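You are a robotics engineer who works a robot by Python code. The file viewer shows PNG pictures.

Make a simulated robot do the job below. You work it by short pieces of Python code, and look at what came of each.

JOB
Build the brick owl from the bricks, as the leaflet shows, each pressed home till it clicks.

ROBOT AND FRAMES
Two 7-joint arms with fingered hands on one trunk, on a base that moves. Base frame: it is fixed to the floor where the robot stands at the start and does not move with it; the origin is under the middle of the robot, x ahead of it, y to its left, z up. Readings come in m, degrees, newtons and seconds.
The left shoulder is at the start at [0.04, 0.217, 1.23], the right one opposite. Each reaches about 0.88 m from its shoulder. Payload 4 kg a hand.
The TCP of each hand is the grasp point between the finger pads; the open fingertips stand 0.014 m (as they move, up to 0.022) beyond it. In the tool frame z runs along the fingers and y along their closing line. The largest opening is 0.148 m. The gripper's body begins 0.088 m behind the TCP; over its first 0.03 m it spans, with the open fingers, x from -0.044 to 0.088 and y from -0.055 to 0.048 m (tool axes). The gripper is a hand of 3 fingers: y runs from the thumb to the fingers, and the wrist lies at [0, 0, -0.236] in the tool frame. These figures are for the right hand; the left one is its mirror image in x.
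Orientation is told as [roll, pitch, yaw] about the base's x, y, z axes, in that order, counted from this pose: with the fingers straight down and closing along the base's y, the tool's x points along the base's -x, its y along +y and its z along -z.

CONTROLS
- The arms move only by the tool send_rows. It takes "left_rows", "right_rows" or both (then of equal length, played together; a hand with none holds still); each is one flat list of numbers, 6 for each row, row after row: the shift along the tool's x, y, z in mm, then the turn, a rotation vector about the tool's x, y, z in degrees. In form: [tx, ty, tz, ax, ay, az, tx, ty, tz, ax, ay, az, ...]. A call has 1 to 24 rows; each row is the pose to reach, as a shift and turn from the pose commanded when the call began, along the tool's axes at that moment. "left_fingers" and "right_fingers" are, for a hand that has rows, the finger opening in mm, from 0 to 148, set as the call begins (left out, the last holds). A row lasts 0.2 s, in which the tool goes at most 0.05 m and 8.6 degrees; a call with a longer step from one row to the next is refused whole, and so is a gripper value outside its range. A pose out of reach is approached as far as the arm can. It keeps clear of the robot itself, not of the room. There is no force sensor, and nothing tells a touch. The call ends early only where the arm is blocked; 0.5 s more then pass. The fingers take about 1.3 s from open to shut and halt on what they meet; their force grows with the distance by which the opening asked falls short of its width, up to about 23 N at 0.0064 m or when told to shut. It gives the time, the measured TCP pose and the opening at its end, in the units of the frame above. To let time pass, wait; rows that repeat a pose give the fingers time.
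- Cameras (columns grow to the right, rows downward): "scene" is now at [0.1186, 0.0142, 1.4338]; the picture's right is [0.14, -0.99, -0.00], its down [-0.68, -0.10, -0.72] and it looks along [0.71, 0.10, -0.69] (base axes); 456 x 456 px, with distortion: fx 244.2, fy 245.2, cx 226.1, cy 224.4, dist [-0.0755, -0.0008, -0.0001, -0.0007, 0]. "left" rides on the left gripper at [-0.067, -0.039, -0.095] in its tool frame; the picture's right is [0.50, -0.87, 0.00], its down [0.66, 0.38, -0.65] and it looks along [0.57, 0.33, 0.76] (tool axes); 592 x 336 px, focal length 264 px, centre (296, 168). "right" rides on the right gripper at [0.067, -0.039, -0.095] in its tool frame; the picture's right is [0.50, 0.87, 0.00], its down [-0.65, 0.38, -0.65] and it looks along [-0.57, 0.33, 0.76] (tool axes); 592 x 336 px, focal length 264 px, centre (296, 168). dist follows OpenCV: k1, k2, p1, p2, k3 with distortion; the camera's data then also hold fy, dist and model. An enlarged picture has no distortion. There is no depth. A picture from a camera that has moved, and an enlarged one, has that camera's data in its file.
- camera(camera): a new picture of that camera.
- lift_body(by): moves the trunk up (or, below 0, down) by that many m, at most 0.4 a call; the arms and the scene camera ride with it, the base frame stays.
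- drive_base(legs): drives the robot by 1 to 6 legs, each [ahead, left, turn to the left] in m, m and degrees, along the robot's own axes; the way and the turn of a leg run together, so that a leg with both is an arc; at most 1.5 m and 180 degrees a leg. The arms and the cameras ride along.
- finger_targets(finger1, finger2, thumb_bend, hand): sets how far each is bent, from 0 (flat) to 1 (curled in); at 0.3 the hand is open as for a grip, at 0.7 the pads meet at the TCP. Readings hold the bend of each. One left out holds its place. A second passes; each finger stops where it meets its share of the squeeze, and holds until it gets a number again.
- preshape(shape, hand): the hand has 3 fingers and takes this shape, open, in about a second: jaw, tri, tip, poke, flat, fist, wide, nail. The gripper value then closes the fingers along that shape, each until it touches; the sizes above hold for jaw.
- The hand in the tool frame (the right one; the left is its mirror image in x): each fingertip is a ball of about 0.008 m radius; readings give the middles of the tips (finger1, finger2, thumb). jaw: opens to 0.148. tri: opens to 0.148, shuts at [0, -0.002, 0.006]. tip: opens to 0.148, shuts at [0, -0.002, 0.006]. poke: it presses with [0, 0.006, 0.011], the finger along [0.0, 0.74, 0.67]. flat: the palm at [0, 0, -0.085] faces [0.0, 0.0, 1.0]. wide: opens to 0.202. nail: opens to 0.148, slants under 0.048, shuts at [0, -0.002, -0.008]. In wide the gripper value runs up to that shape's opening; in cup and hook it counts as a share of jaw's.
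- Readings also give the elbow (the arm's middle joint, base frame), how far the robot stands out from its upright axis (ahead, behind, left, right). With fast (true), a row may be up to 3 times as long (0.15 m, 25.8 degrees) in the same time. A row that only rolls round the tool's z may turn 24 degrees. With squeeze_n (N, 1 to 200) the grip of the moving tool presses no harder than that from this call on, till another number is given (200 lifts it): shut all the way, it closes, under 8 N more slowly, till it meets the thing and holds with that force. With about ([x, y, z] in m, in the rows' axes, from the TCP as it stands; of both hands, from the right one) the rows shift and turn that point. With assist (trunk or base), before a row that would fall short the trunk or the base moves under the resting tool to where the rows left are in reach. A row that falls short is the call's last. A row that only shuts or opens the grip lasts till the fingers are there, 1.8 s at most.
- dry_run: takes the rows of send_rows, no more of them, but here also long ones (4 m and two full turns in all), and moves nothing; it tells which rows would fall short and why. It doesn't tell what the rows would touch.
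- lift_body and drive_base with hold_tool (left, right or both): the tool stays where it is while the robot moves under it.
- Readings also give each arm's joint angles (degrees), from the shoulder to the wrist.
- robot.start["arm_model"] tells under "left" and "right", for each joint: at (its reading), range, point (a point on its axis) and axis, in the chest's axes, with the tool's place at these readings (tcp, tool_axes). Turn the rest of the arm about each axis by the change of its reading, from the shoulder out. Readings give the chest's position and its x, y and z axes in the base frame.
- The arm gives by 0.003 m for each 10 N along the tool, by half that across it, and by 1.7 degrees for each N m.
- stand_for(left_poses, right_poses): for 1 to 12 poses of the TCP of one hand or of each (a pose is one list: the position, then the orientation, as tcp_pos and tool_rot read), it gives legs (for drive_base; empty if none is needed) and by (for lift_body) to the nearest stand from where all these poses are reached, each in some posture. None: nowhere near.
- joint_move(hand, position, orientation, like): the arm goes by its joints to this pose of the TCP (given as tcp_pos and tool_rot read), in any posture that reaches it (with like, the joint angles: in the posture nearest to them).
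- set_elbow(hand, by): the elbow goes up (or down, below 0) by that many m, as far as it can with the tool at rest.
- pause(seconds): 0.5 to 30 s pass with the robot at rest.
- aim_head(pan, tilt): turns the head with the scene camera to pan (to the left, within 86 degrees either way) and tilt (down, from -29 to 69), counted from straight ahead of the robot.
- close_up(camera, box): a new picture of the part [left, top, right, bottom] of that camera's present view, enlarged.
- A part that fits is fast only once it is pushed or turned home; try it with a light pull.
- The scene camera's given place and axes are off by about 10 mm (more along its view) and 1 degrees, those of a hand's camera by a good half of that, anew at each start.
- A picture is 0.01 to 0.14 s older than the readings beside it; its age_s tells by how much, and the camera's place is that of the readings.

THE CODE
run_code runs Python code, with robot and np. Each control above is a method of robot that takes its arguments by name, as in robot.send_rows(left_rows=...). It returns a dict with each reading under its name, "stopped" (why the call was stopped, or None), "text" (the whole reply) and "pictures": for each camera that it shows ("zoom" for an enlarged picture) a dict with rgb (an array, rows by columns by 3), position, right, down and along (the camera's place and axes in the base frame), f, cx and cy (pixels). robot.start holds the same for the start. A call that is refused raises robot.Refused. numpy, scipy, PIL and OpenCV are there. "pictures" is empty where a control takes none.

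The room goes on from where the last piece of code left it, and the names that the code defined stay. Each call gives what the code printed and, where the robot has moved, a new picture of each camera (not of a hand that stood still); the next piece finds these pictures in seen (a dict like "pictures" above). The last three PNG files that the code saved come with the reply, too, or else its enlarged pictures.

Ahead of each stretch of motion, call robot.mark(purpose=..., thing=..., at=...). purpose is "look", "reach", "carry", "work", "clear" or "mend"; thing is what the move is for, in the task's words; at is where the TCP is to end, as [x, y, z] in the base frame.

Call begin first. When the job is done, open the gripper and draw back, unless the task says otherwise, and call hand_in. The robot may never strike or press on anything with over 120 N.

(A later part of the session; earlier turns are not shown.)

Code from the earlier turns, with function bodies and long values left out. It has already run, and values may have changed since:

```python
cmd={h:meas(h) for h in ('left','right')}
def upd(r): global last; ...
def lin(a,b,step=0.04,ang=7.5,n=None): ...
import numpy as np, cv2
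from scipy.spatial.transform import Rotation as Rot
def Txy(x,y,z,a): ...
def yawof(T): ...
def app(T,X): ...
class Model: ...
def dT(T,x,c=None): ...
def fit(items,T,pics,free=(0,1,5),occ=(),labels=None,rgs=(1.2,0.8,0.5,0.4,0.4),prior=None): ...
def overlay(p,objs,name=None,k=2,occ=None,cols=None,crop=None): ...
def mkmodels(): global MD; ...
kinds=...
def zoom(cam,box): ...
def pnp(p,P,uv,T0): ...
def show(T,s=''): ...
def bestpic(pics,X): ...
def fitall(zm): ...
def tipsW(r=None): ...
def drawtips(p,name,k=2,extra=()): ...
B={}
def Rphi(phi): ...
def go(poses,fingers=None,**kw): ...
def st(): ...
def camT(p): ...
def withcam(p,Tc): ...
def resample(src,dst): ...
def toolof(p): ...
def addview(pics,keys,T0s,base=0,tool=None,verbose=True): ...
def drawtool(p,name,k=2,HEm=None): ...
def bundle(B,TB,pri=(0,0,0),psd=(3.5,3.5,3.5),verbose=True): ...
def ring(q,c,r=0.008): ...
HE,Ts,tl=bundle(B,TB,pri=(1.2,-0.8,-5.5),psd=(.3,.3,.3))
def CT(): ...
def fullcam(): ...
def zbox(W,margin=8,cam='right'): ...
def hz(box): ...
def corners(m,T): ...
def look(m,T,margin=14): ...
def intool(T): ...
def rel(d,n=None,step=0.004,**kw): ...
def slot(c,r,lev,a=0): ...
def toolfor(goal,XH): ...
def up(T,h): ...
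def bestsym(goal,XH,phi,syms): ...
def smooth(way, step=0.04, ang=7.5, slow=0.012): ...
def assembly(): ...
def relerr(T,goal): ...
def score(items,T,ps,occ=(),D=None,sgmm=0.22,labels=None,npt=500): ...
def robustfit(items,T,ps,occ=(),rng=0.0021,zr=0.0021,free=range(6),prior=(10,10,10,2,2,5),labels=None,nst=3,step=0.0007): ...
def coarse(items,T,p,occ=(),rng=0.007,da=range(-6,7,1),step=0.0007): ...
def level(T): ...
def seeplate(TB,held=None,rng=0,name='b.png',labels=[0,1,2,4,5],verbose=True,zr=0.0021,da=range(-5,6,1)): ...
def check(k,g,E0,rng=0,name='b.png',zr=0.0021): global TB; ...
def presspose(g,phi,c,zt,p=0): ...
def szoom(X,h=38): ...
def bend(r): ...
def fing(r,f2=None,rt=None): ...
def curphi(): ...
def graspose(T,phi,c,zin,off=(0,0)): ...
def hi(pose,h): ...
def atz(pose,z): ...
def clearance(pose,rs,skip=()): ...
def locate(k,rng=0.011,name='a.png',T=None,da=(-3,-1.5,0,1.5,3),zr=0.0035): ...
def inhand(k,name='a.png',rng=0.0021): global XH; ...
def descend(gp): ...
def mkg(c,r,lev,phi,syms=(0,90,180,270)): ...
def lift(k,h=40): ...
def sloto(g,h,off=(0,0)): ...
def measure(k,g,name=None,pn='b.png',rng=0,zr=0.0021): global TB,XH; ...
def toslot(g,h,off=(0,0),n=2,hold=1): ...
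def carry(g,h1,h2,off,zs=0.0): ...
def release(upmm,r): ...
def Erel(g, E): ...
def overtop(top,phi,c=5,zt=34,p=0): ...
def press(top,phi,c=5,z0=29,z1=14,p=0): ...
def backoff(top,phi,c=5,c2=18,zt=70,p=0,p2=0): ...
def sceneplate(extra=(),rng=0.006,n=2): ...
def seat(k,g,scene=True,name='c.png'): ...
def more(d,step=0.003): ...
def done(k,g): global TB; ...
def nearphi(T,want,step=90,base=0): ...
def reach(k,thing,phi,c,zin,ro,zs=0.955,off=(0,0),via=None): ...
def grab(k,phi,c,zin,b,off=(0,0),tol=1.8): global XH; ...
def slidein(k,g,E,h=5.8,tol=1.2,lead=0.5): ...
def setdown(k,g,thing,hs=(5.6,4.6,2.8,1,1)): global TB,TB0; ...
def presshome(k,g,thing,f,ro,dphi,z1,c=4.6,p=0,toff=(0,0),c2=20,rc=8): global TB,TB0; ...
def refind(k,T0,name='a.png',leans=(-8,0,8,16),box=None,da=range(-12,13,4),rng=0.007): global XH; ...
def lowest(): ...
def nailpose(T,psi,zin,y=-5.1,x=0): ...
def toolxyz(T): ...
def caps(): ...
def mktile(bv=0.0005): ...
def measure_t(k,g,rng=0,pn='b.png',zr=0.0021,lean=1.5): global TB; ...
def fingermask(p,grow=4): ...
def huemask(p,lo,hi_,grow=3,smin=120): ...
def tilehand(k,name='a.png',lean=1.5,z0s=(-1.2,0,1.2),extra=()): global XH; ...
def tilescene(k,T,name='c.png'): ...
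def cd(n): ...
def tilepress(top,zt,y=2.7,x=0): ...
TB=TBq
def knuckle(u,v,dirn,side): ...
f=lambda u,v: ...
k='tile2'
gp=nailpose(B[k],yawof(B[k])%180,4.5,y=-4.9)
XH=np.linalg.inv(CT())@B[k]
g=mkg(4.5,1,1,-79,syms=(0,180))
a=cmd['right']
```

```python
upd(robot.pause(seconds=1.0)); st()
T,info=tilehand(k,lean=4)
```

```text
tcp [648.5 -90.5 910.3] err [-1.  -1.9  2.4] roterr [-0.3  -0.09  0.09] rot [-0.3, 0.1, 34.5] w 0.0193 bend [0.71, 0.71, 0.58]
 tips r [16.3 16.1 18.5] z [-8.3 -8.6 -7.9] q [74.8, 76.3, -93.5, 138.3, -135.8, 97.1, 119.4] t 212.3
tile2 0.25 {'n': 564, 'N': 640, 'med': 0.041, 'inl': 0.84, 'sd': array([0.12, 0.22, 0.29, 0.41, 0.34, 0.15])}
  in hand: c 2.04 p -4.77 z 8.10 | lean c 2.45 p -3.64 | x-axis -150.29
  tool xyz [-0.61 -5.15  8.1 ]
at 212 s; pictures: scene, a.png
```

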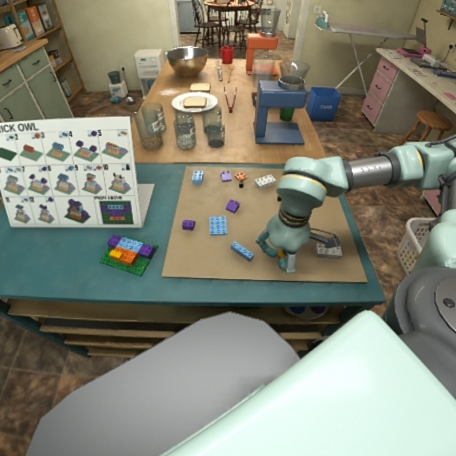

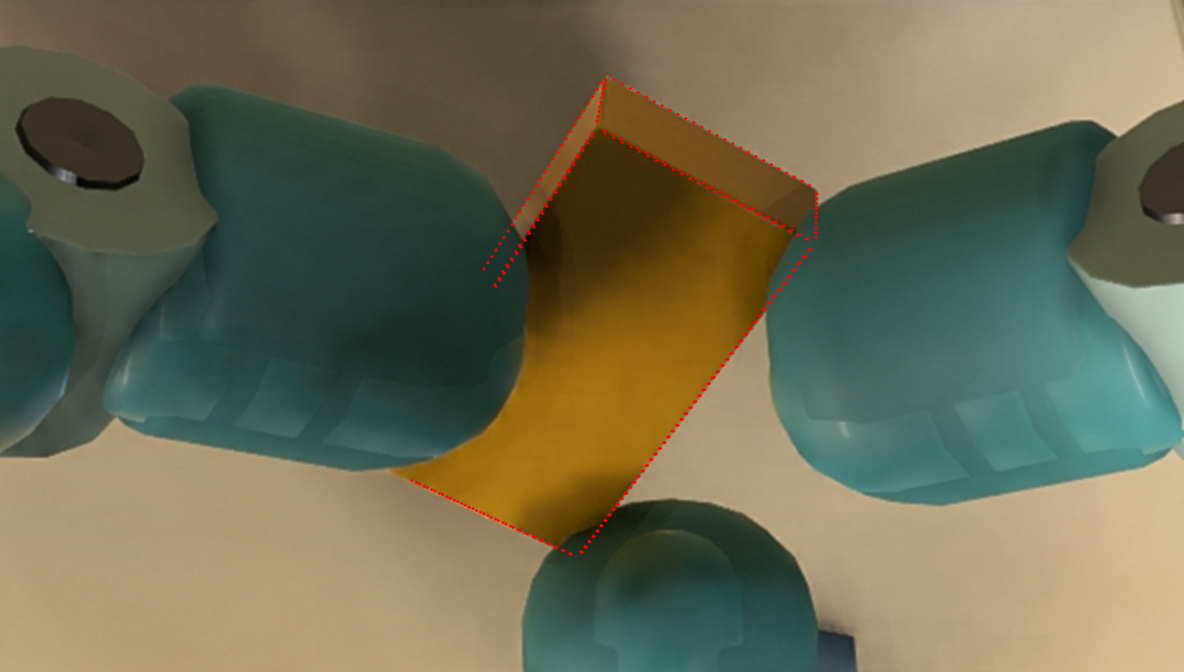

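```python
carry(g,32,13,(3,0),zs=0.918)
st()
T,E=measure_t(k,g,rng=0.006,lean=4)
```

```text
tcp [661.9 292.6 902.1] err [-0.8 -0.9  0.5] roterr [-0.04  0.2  -0.08] rot [-4.2, 0.4, 70.7] w 0.0193 bend [0.71, 0.71, 0.58]
 tips r [16.3 16.1 18.5] z [-8.3 -8.6 -7.9] q [84.2, 11.1, -98.1, 88.1, -129.9, 100.4, 96.5] t 216.1
tile2 0.249 {'n': 588, 'N': 640, 'med': 0.04, 'inl': 0.88, 'sd': array([0.04, 0.21, 0.26, 0.3 , 0.43, 0.16])}
  in hand: c 2.83 p -4.91 z 6.98 | lean c 2.57 p -2.95 | x-axis -149.91
  tool xyz [ 0.   -5.67  6.98]
plate [696.93 302.56 856.99] [   0.21    0.06 -108.86]
   {'n': 3116, 'N': 3230, 'med': 0.085, 'inl': 0.72, 'sd': array([0.02, 0.02, 0.03, 0.03, 0.04, 0.02]), 'score': 0.295}
  brick vs slot (plate axes): mm [ 3.66  0.85 13.2 ] deg [ 0.33  0.38 -0.39]
at 216 s; pictures: scene, right, a.png, b.png
```

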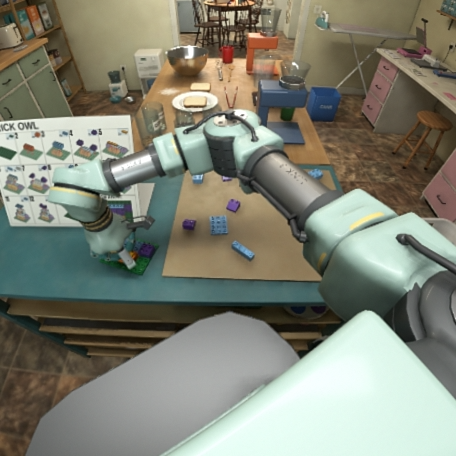

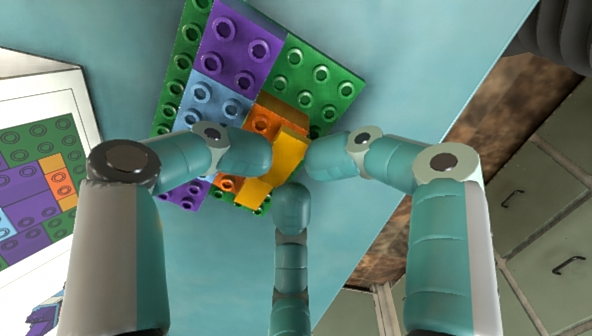

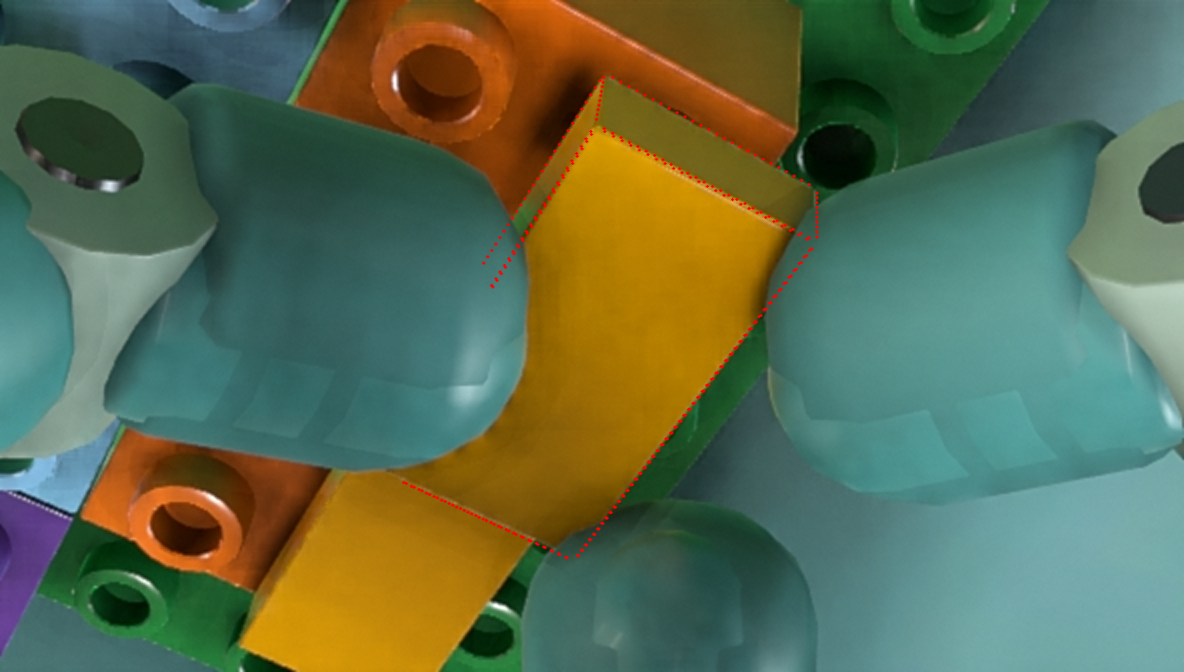

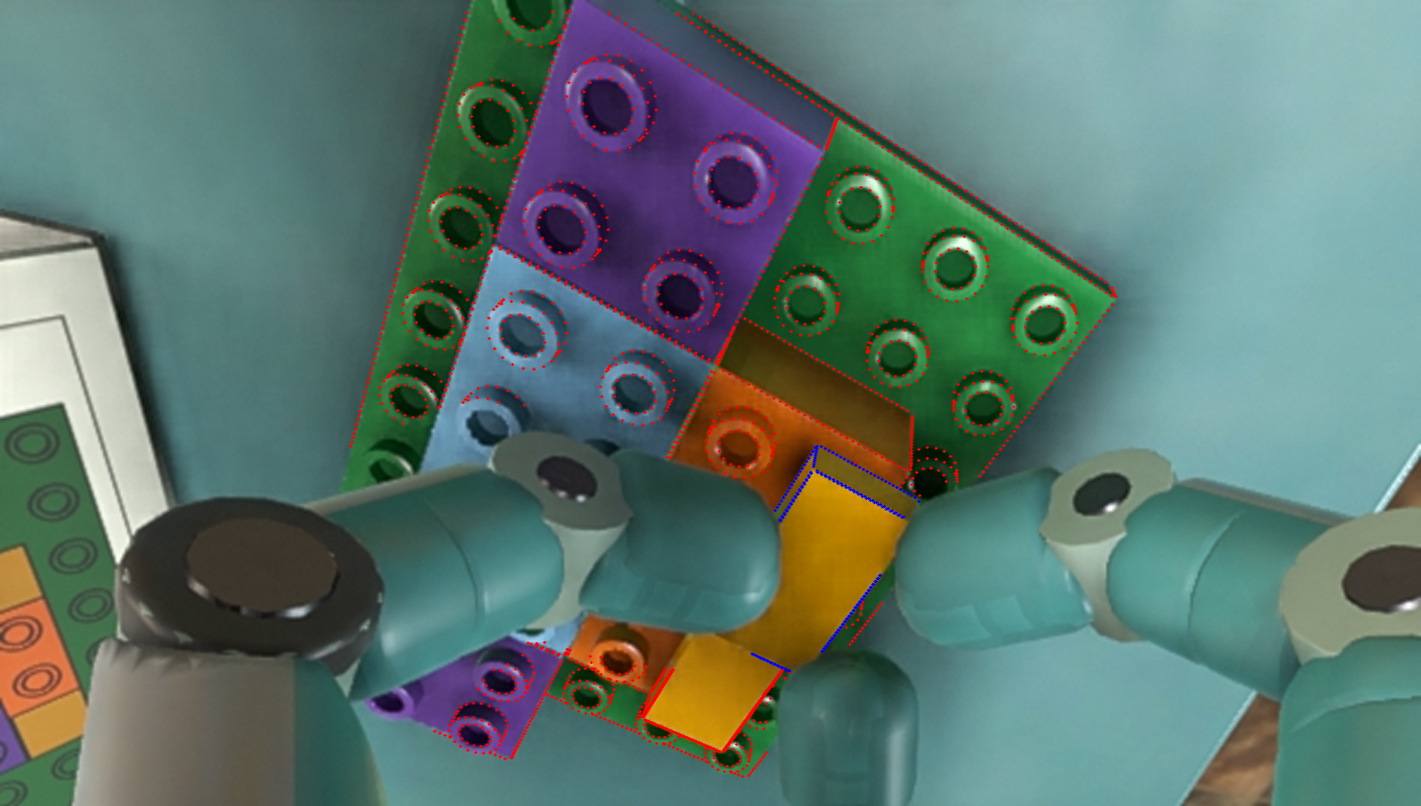

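```python
def fixdepth(zt):
    """slide the in-hand pose along the camera ray so that its tool z is zt mm"""
    global XH
    d=XH[:3,3]-HE[:3,3]; XH=XH.copy(); XH[:3,3]+=d*(zt*1e-3-XH[2,3])/d[2]
    T=CT()@XH
    E=np.linalg.inv(slot(*g[:3],0))@T@Txy(0,0,0,-g[3])
    print('  fixed depth: mm',(E[:3,3]*1e3).round(2),'deg',Rot.from_matrix(E[:3,:3]).as_rotvec(degrees=True).round(2))
    return E
E=fixdepth(7.7)
go([toolfor(sloto(g,h,o),XH) for h,o in ((10,(2.2,0.3)),(7.2,(1.0,0)),(5.8,(-0.2,-0.2)),(5.8,(-0.2,-0.2)))])
st()
T,E=measure_t(k,g,lean=4)
E=fixdepth(7.7)
tilescene(k,CT()@XH)
```

```text
fixed depth: mm [ 3.17  0.66 12.46] deg [ 0.33  0.38 -0.39]
tcp [663.  294.9 898.2] err [-0.1 -2.1  3.2] roterr [ 0.09 -0.3   0.03] rot [-4.3, 0.5, 71.2] w 0.0193 bend [0.71, 0.71, 0.58]
 tips r [16.3 16.1 18.5] z [-8.3 -8.6 -7.9] q [83.7, 10.6, -98.3, 86.9, -129.9, 99.9, 95.8] t 217.0
tile2 0.262 {'n': 594, 'N': 640, 'med': 0.038, 'inl': 0.89, 'sd': array([0.04, 0.21, 0.26, 0.29, 0.42, 0.16])}
  in hand: c 2.85 p -4.88 z 7.02 | lean c 2.37 p -3.10 | x-axis -150.00
  tool xyz [ 0.03 -5.65  7.02]
plate [696.48 303.03 855.17] [  -0.21   -0.2  -108.91]
   {'n': 3174, 'N': 3280, 'med': 0.086, 'inl': 0.72, 'sd': array([0.02, 0.02, 0.03, 0.03, 0.04, 0.02]), 'score': 0.29}
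  brick vs slot (plate axes): mm [0.78 0.35 8.08] deg [0.39 0.01 0.12]
  fixed depth: mm [0.32 0.17 7.38] deg [0.39 0.01 0.12]
at 217 s; pictures: scene, right, a.png, b.png, c.png
```

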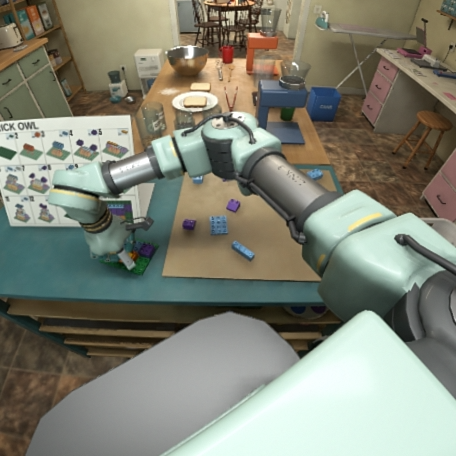

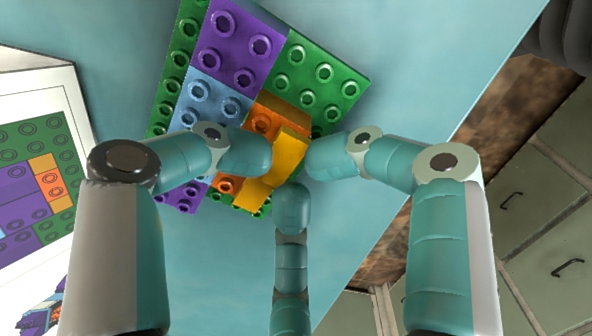

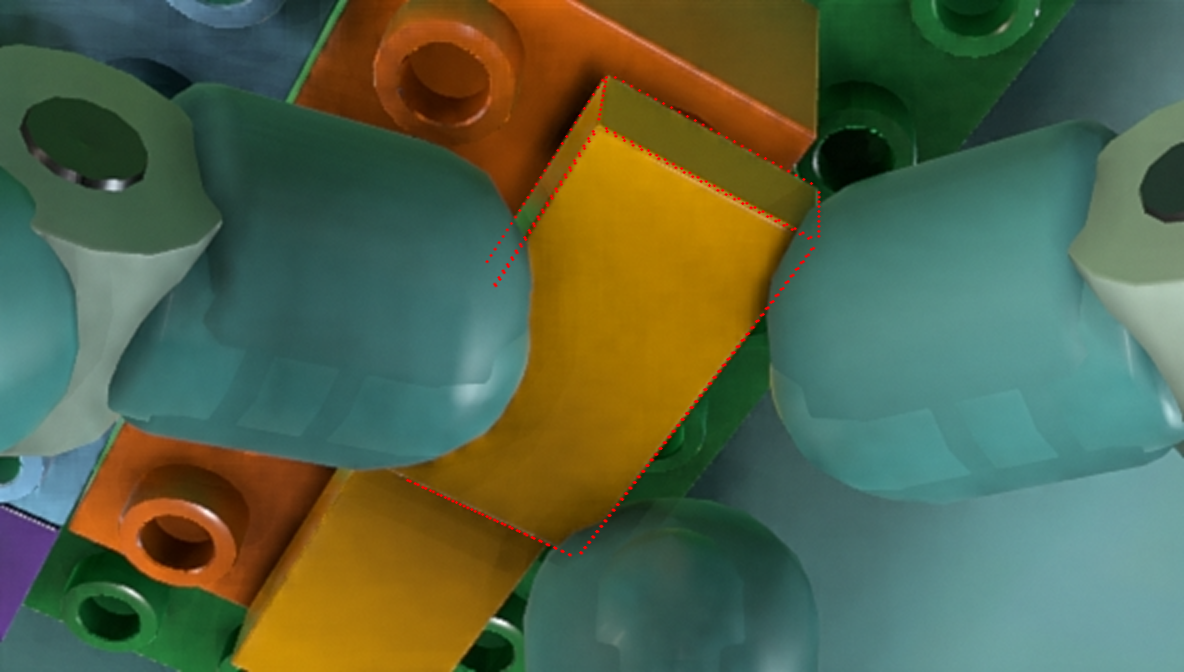

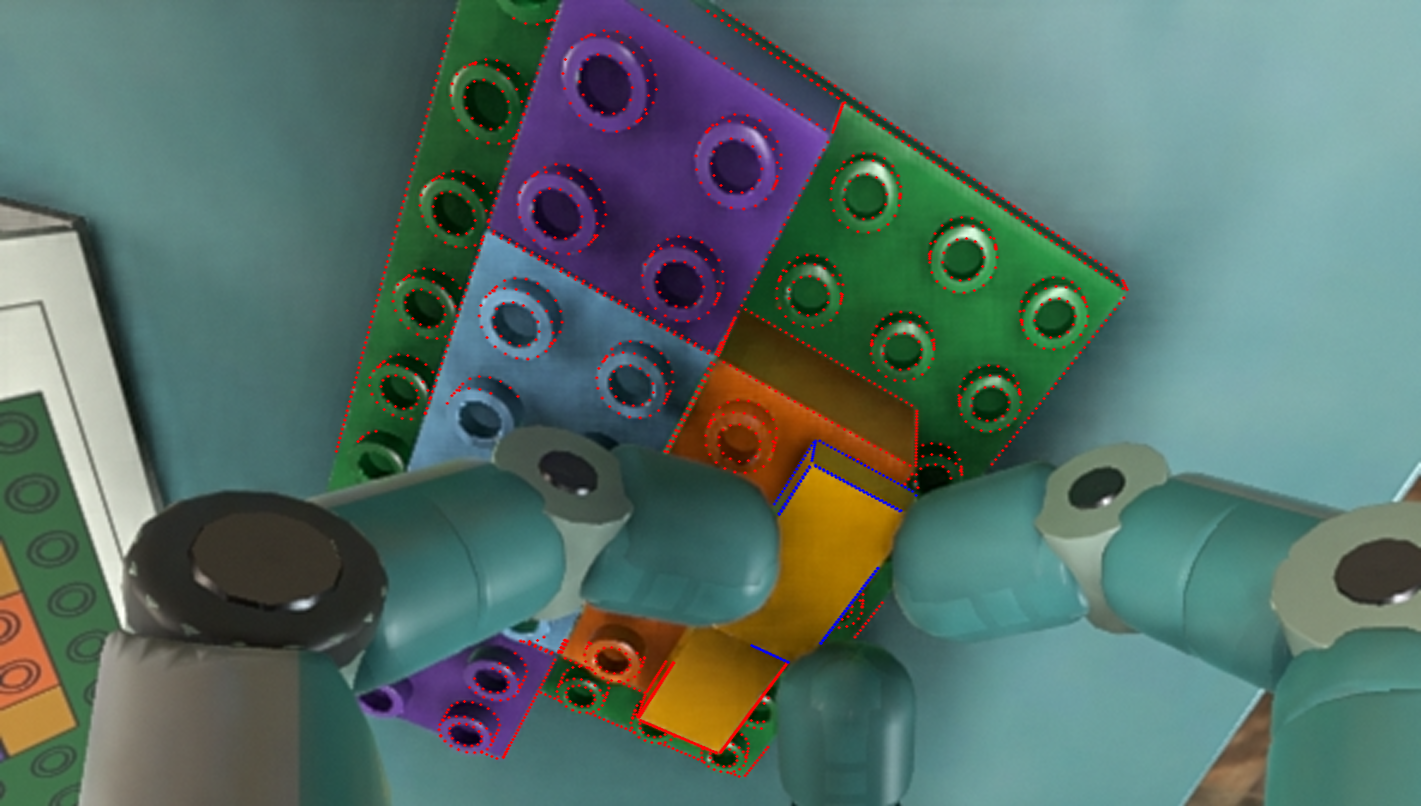

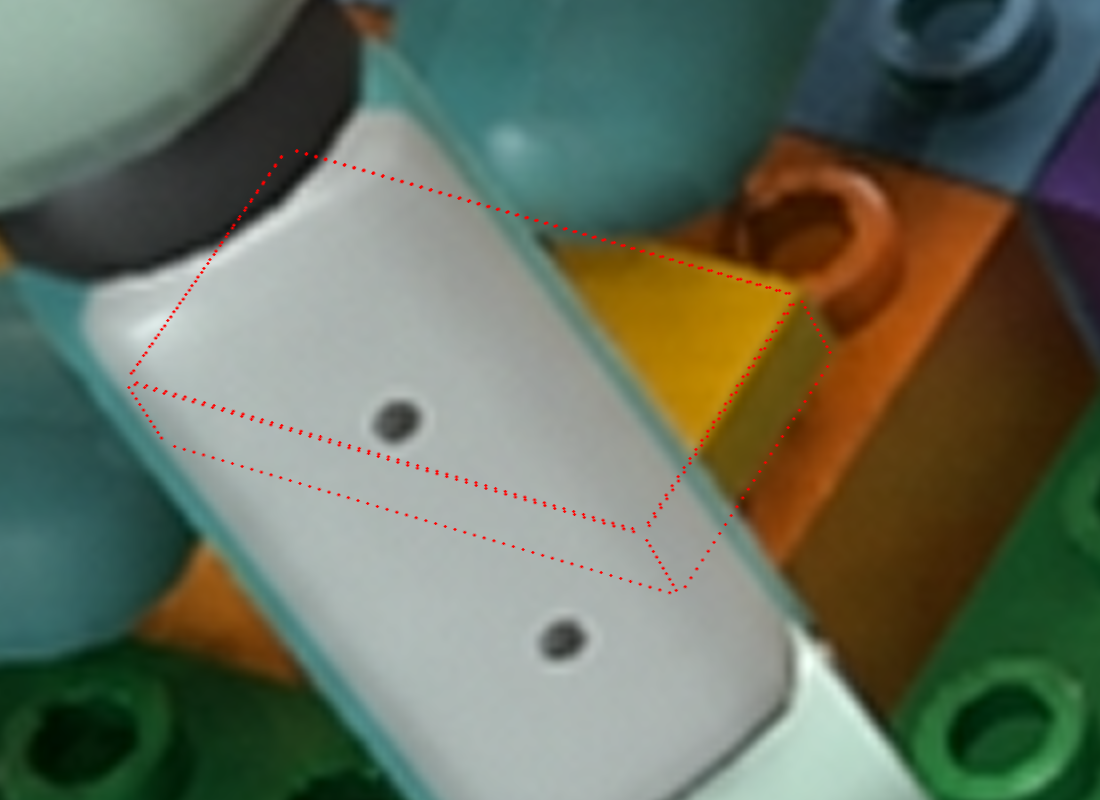

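```python
E=fixdepth(7.45)
robot.mark(purpose='work',thing='yellow tile',at=[float(v) for v in toolfor(slot(*g),XH)[0]])
TB0=TB.copy()
go([toolfor(sloto(g,h,(0,0)),XH) for h in (5.8,4.4,3.2,3.2,3.2)])
st()
T,E=measure_t(k,g,lean=4)
tilescene(k,CT()@XH)
```

```text
fixed depth: mm [0.49 0.24 7.64] deg [0.39 0.01 0.12]
tcp [662.7 294.9 891.8] err [-0.3 -2.6  1.2] roterr [-0.14 -0.1   0.05] rot [-3.8, 0.8, 71.1] w 0.0193 bend [0.71, 0.71, 0.58]
 tips r [16.3 16.1 18.5] z [-8.3 -8.6 -7.9] q [83.1, 10.5, -98.3, 86.2, -129.7, 99.5, 95.3] t 218.1
tile2 0.268 {'n': 581, 'N': 638, 'med': 0.043, 'inl': 0.88, 'sd': array([0.05, 0.22, 0.27, 0.3 , 0.44, 0.16])}
  in hand: c 2.52 p -4.98 z 6.89 | lean c 3.61 p -3.13 | x-axis -149.80
  tool xyz [-0.31 -5.57  6.89]
plate [696.62 302.85 855.83] [  -0.07    0.02 -108.97]
   {'n': 3123, 'N': 3240, 'med': 0.087, 'inl': 0.7, 'sd': array([0.02, 0.02, 0.03, 0.03, 0.04, 0.02]), 'score': 0.29}
  brick vs slot (plate axes): mm [-0.24 -0.08  3.22] deg [-0.78  0.85 -0.08]
at 218 s; pictures: scene, right, a.png, b.png, c.png
```

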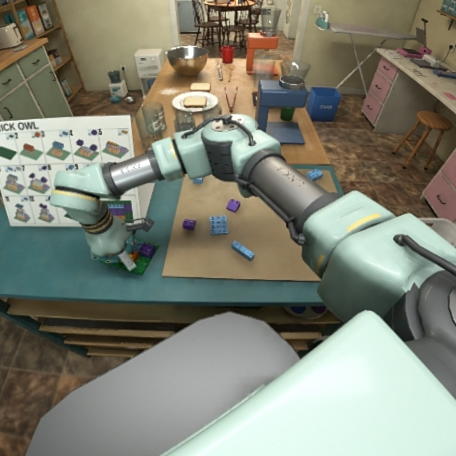

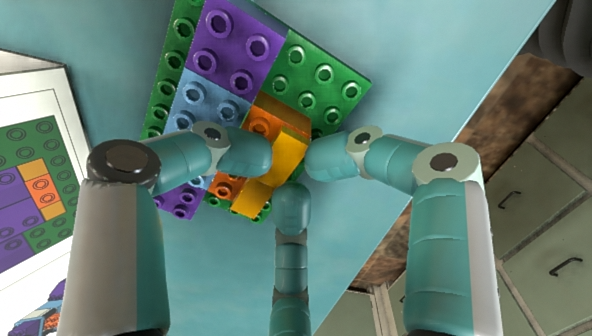

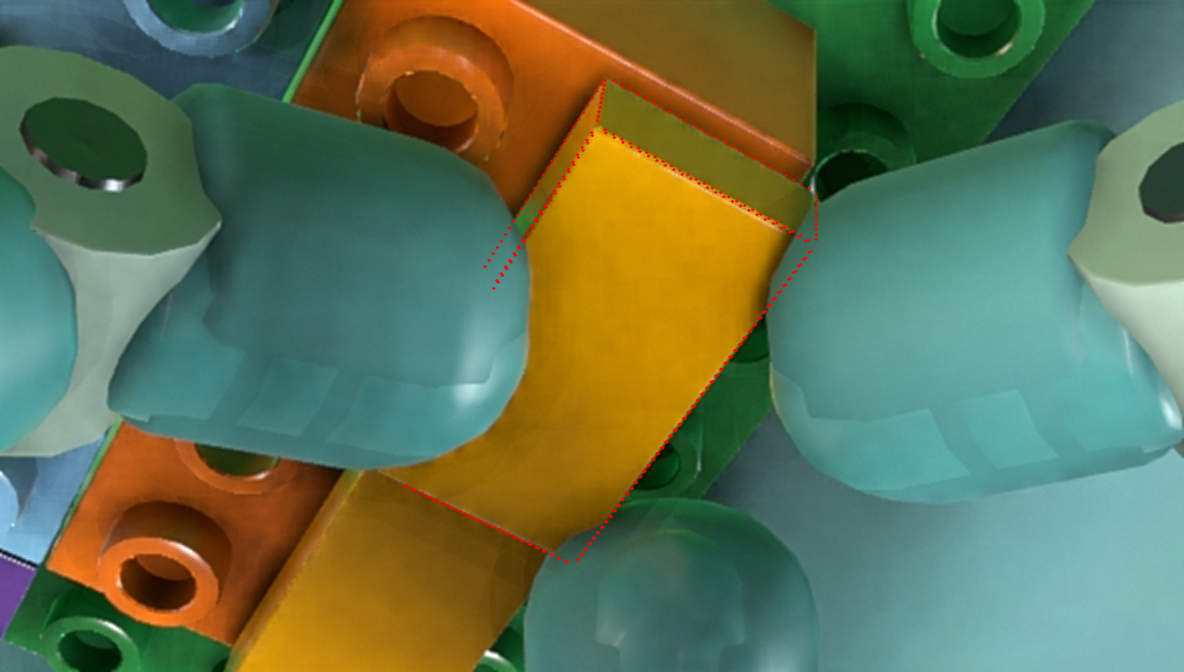

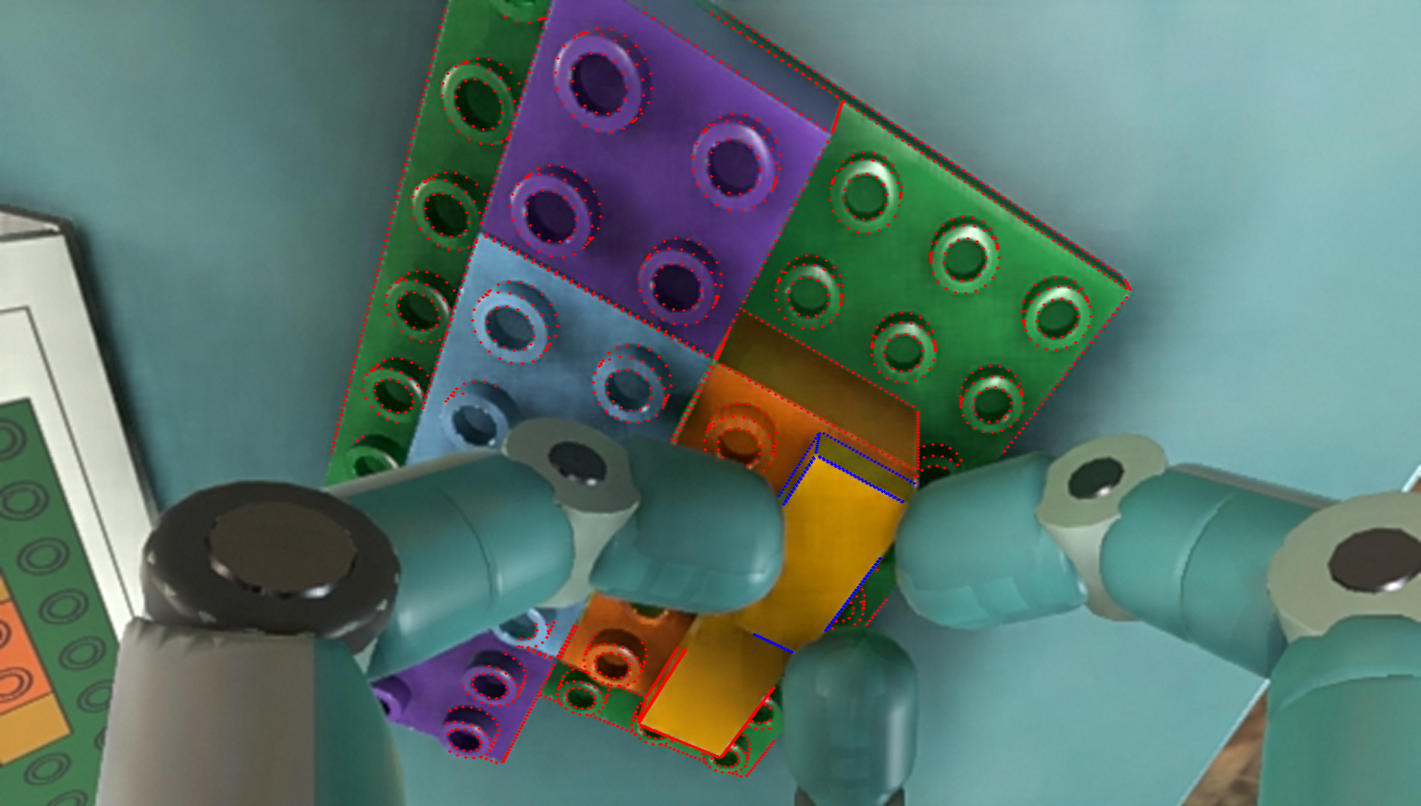

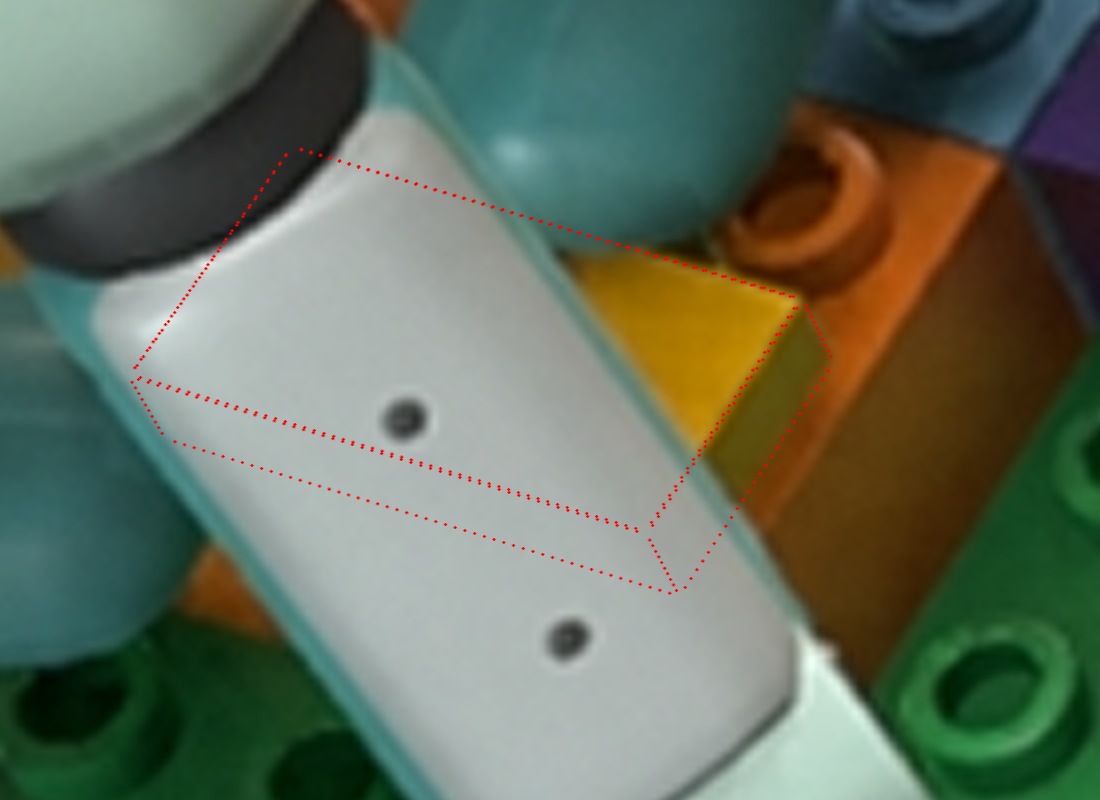

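```python
go([cmd['right']],fingers=33,squeeze_n=200)
TB=level(TB)
top=app(slot(*g),[0,0,MD['tile'].h])
pa,Ra=cmd['right']; tp=tilepress(top,33,3.0)
go([(pa+[0,0,0.005],Ra),(pa+[0,0,0.014],Ra),(pa*0.4+tp[0]*0.6+[0,0,0.006],tp[1]),tp,tp])
upd(robot.preshape(shape='jaw',hand='right'))
st()
E=check(k,g,Txy(0,0,0.003,0),rng=0.005,name='a.png')
```

```text
tcp [672.4 293.3 922.1] err [ 0.8 -1.2  1.9] roterr [-0.19  0.06  0.17] rot [0.0, 0.2, 71.2] w 0.1405 bend [0.31, 0.32, 0.32]
 tips r [80.1 79.5 79.8] z [7.2 7.2 5.5] q [85.0, 13.1, -95.4, 86.0, -125.3, 100.1, 91.2] t 221.4
plate [696.23 302.9  856.78] [   0.23    0.15 -108.99]
   {'n': 5587, 'N': 5714, 'med': 0.086, 'inl': 0.74, 'sd': array([0.01, 0.02, 0.03, 0.03, 0.03, 0.01]), 'score': 0.297}
tile2 {'n': 417, 'N': 418, 'med': 0.04, 'inl': 0.98, 'sd': array([0.06, 0.21, 0.3 , 0.39, 0.44, 0.17]), 'score': 0.263}
  brick vs slot: mm [0.26 0.19 3.05] deg [ 1.53 -0.94 -0.21]
at 221 s; pictures: scene, right, a.png
```

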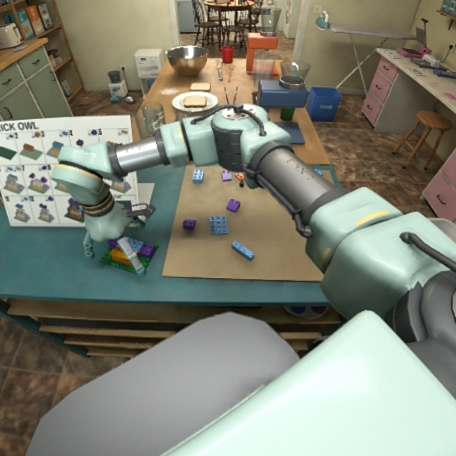

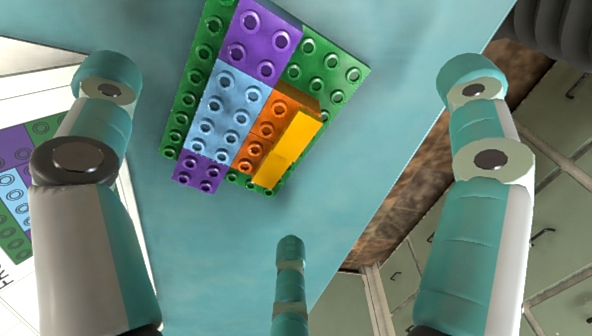

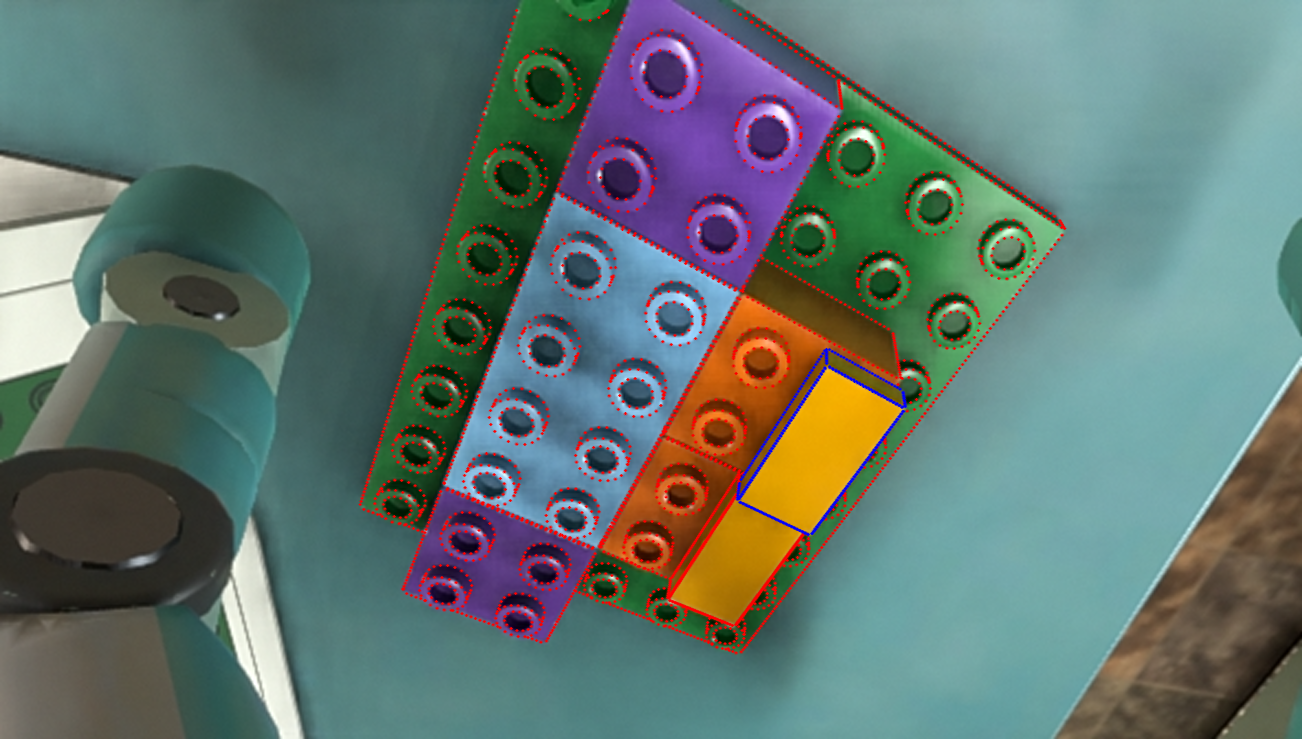

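```python
TB=level(TB); TB0=TB.copy()
top=app(slot(*g),[0,0,MD['tile'].h])
robot.mark(purpose='work',thing='yellow tile',at=[float(v) for v in tilepress(top,18,3.0)[0]])
go([cmd['right']],fingers=0,squeeze_n=200)
go([tilepress(top,z,3.0) for z in (28,24,21,18,15,12.5,10.8,10.8,10.8)])
st()
def force(exp):
    global TB
    TBp=seeplate(up(TB0,-exp),(MD[kinds[k]],up(slot(*g),-exp)),name=None,zr=0.0035)
    f=(TB0[2,3]-TBp[2,3])/0.0003
    TBs=TB; TB=TBp; intool(slot(*g)); TB=TBs
    print('force',round(f,1)); return f
force(6.8)
```

```text
tcp [670.5 293.5 907. ] err [-0.7 -1.1  8. ] roterr [0.03 0.09 0.29] rot [0.1, 0.0, 71.3] w 0.0003 bend [0.71, 0.71, 0.71]
 tips r [5.7 5.5 7.1] z [5.7 6.4 4.5] q [83.4, 12.8, -95.7, 85.0, -126.1, 98.7, 91.3] t 229.1
plate [696.85 301.9  849.62] [   0.16   -0.06 -108.99]
   {'n': 2872, 'N': 2988, 'med': 0.082, 'inl': 0.75, 'sd': array([0.02, 0.02, 0.04, 0.04, 0.03, 0.02]), 'score': 0.287}
  in hand: c -0.46 p 2.23 z 24.41 | lean c -0.13 p 0.11 | x-axis -149.99
force 23.9
at 229 s; pictures: scene, right, 757_zoom.png, 758_zoom.png, 759_zoom.png
```

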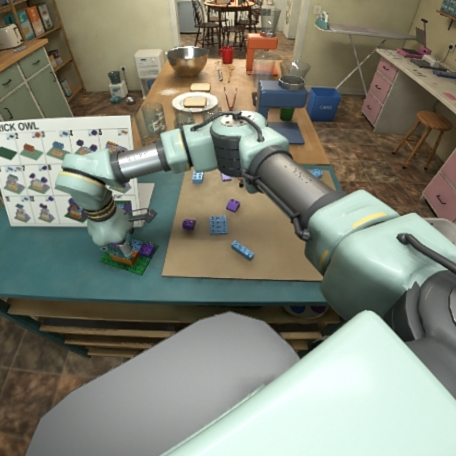

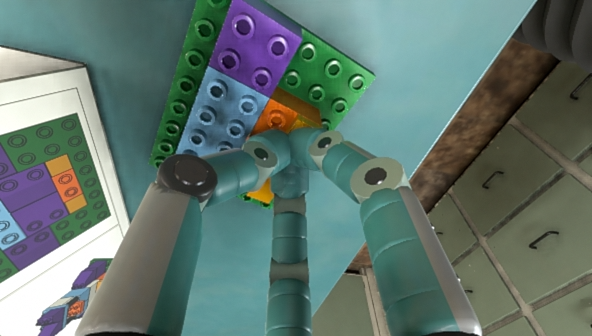

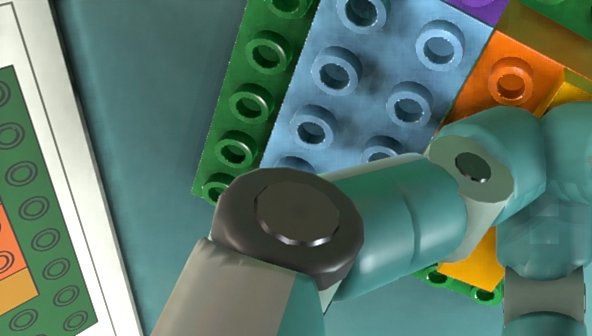

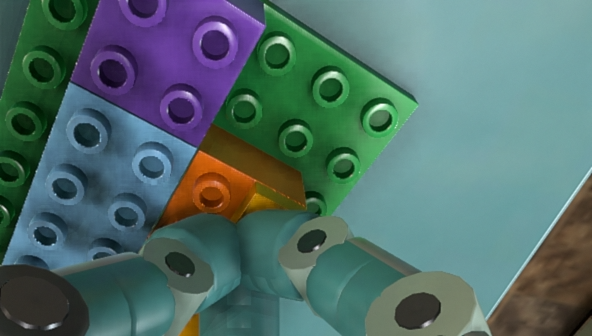

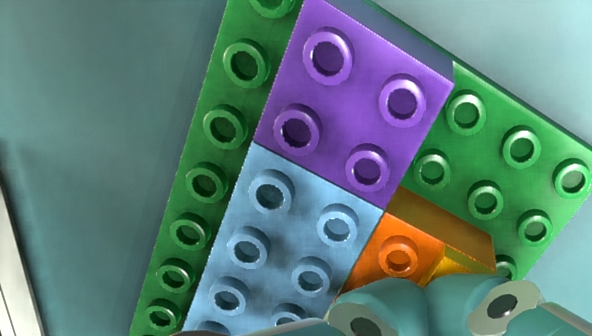

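```python
end=presspose(top,yawof(TB)+22,10,60)
robot.mark(purpose='clear',thing='yellow tile',at=[float(v) for v in end[0]])
go([tilepress(top,z,3.0) for z in (18,26,34)]+lin(tilepress(top,34,3.0),end,step=0.016)+[end])
fing(26,0.05)
st()
E=check(k,g,np.eye(4),rng=0.005)
print(seat(k,g))
```

```text
tcp [667.  304.2 949.2] err [-0.8 -1.4  1. ] roterr [-0.13  0.18  0.09] rot [0.1, 0.2, 63.1] w 0.0304 bend [0.6, 0.38, 0.6]
 tips r [26.6 66.5 26.7] z [ 6.7 11.   6.3] q [87.3, 11.6, -93.5, 85.1, -124.7, 103.5, 98.1] t 232.2
plate [697.11 302.8  855.64] [   0.21    0.18 -108.81]
   {'n': 4137, 'N': 4250, 'med': 0.077, 'inl': 0.76, 'sd': array([0.01, 0.02, 0.04, 0.04, 0.03, 0.02]), 'score': 0.305}
tile2 {'n': 411, 'N': 418, 'med': 0.048, 'inl': 0.93, 'sd': array([0.06, 0.21, 0.39, 0.48, 0.58, 0.16]), 'score': 0.305}
  brick vs slot: mm [ 0.25 -0.01  0.35] deg [ 0.61 -1.81 -0.18]
scene plate 0.115 0.59 [-0.0061  0.002   0.0181]
  seat hand z 0.80 corners [0.27 0.63 0.98 1.34] n 409 med 0.064
  seat scene z -0.11 corners [-0.17 -0.27  0.04 -0.05] n 634 med 0.094
  seat both z -0.16 corners [-0.19 -0.23 -0.09 -0.13] n 998 med 0.071
(np.float64(-0.16093088608615247), array([-0.1907, -0.2295, -0.0924, -0.1312]))
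at 232 s; pictures: scene, right, b.png, c.png
```

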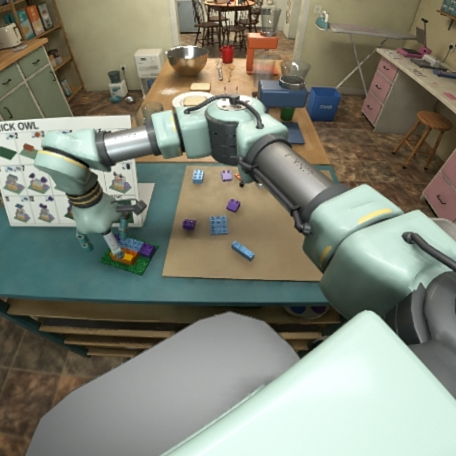

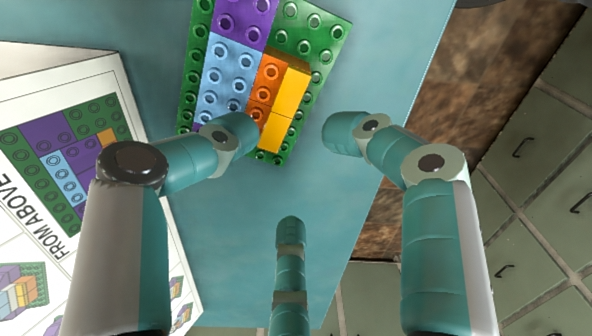

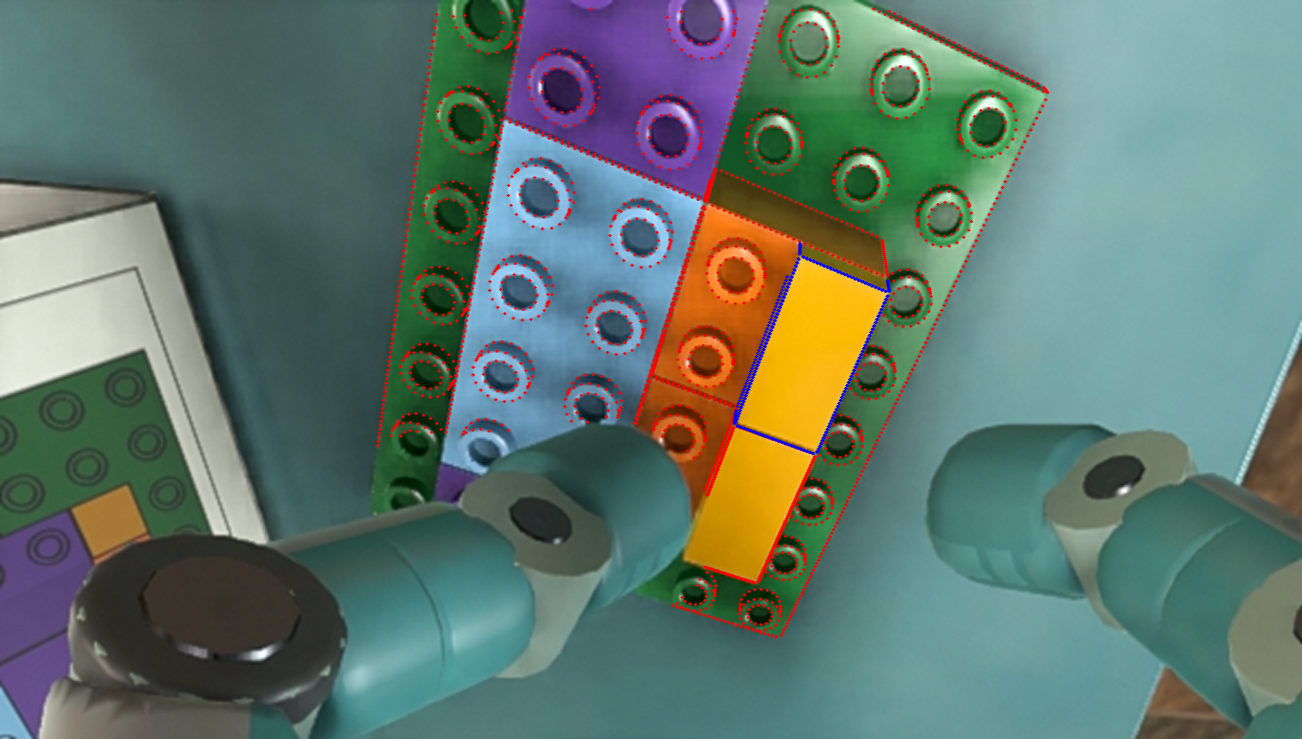

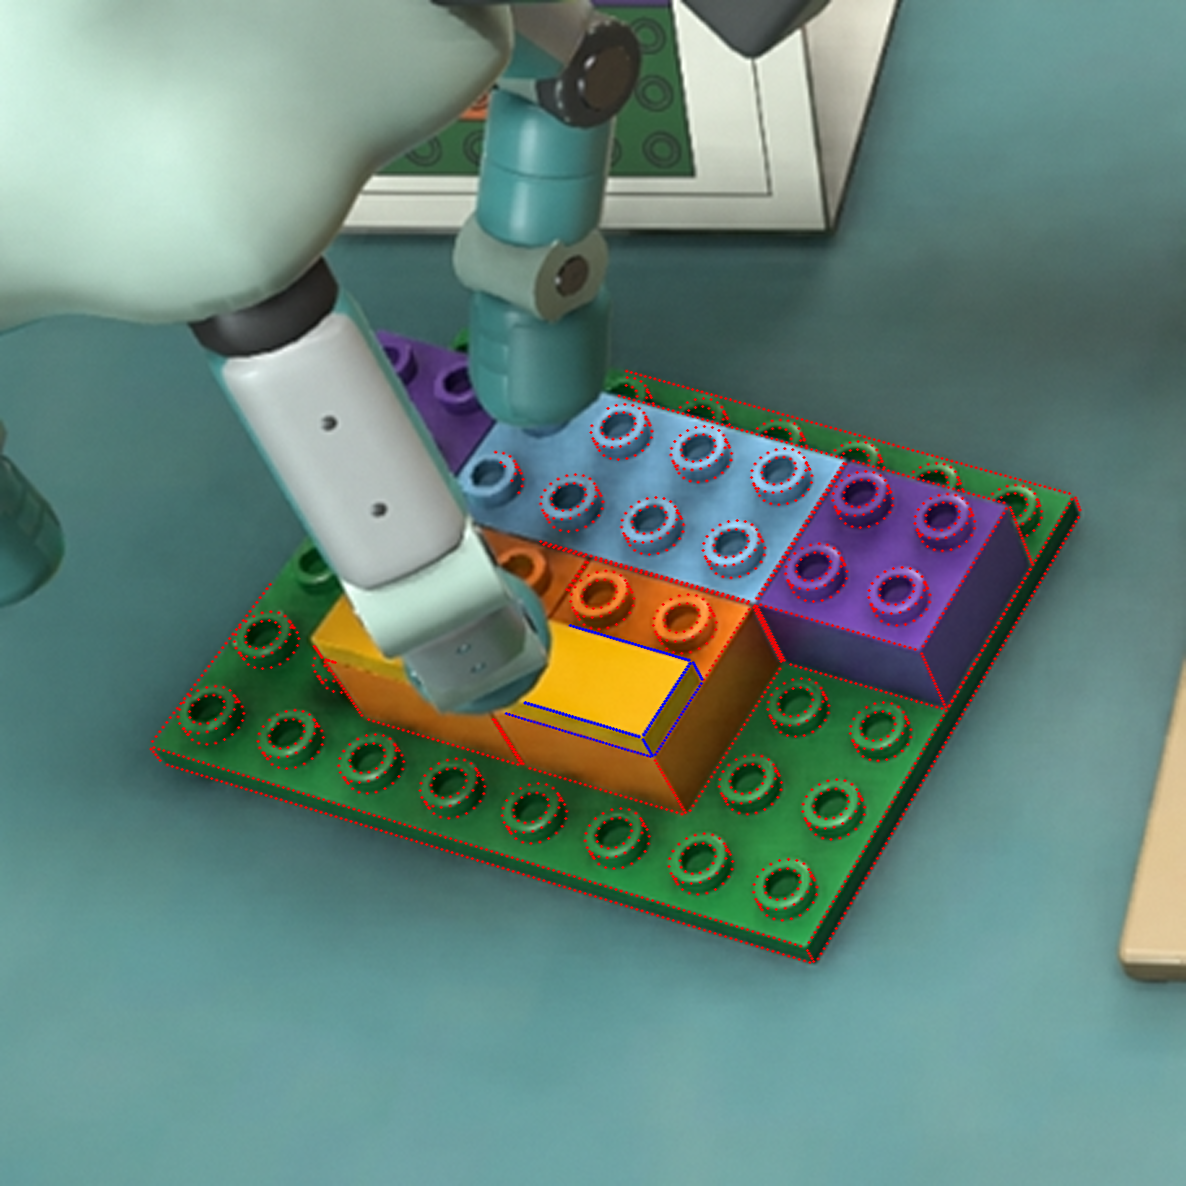

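```python
done(k,g)
k='b14'
phi=nearphi(B[k],-130,180); print(phi)
gp=graspose(B[k],phi,7.6,24)
print(clearance(gp,[(26,6),(109,-12),(26,6)],skip=[k]))
robot.mark(purpose='reach',thing='blue 1x4 brick',at=[float(v) for v in gp[0]])
ps=smooth([cmd['right'],atz(gp,0.95),hi(gp,40)])
go(ps+[ps[-1]]); st()
T,info=locate(k); intool(T);
```

```text
-131.0597189880079
[(77.2, 'b34'), (11.6, 'b34'), (62.0, 'b34')]
tcp [693.    6.9 928. ] err [-0.6 -1.7  1.3] roterr [ 0.22  0.29 -0.04] rot [0.3, 0.2, 18.9] w 0.0304 bend [0.6, 0.05, 0.6]
 tips r [ 26.6 110.   25.9] z [  6.7 -11.4   5.7] q [79.2, 59.5, -89.6, 125.7, -132.0, 103.5, 134.9] t 235.0
b14 [687.97   0.06 864.82] [ 0.    0.   48.11]
   {'n': 411, 'N': 417, 'med': 0.083, 'inl': 0.76, 'sd': array([0.06, 0.07, 0.19, 0.07]), 'score': 0.307}
  in hand: c 10.16 p -1.34 z 61.89 | lean c 0.00 p 0.00 | x-axis -179.17
at 235 s; pictures: scene, right, a.png
```

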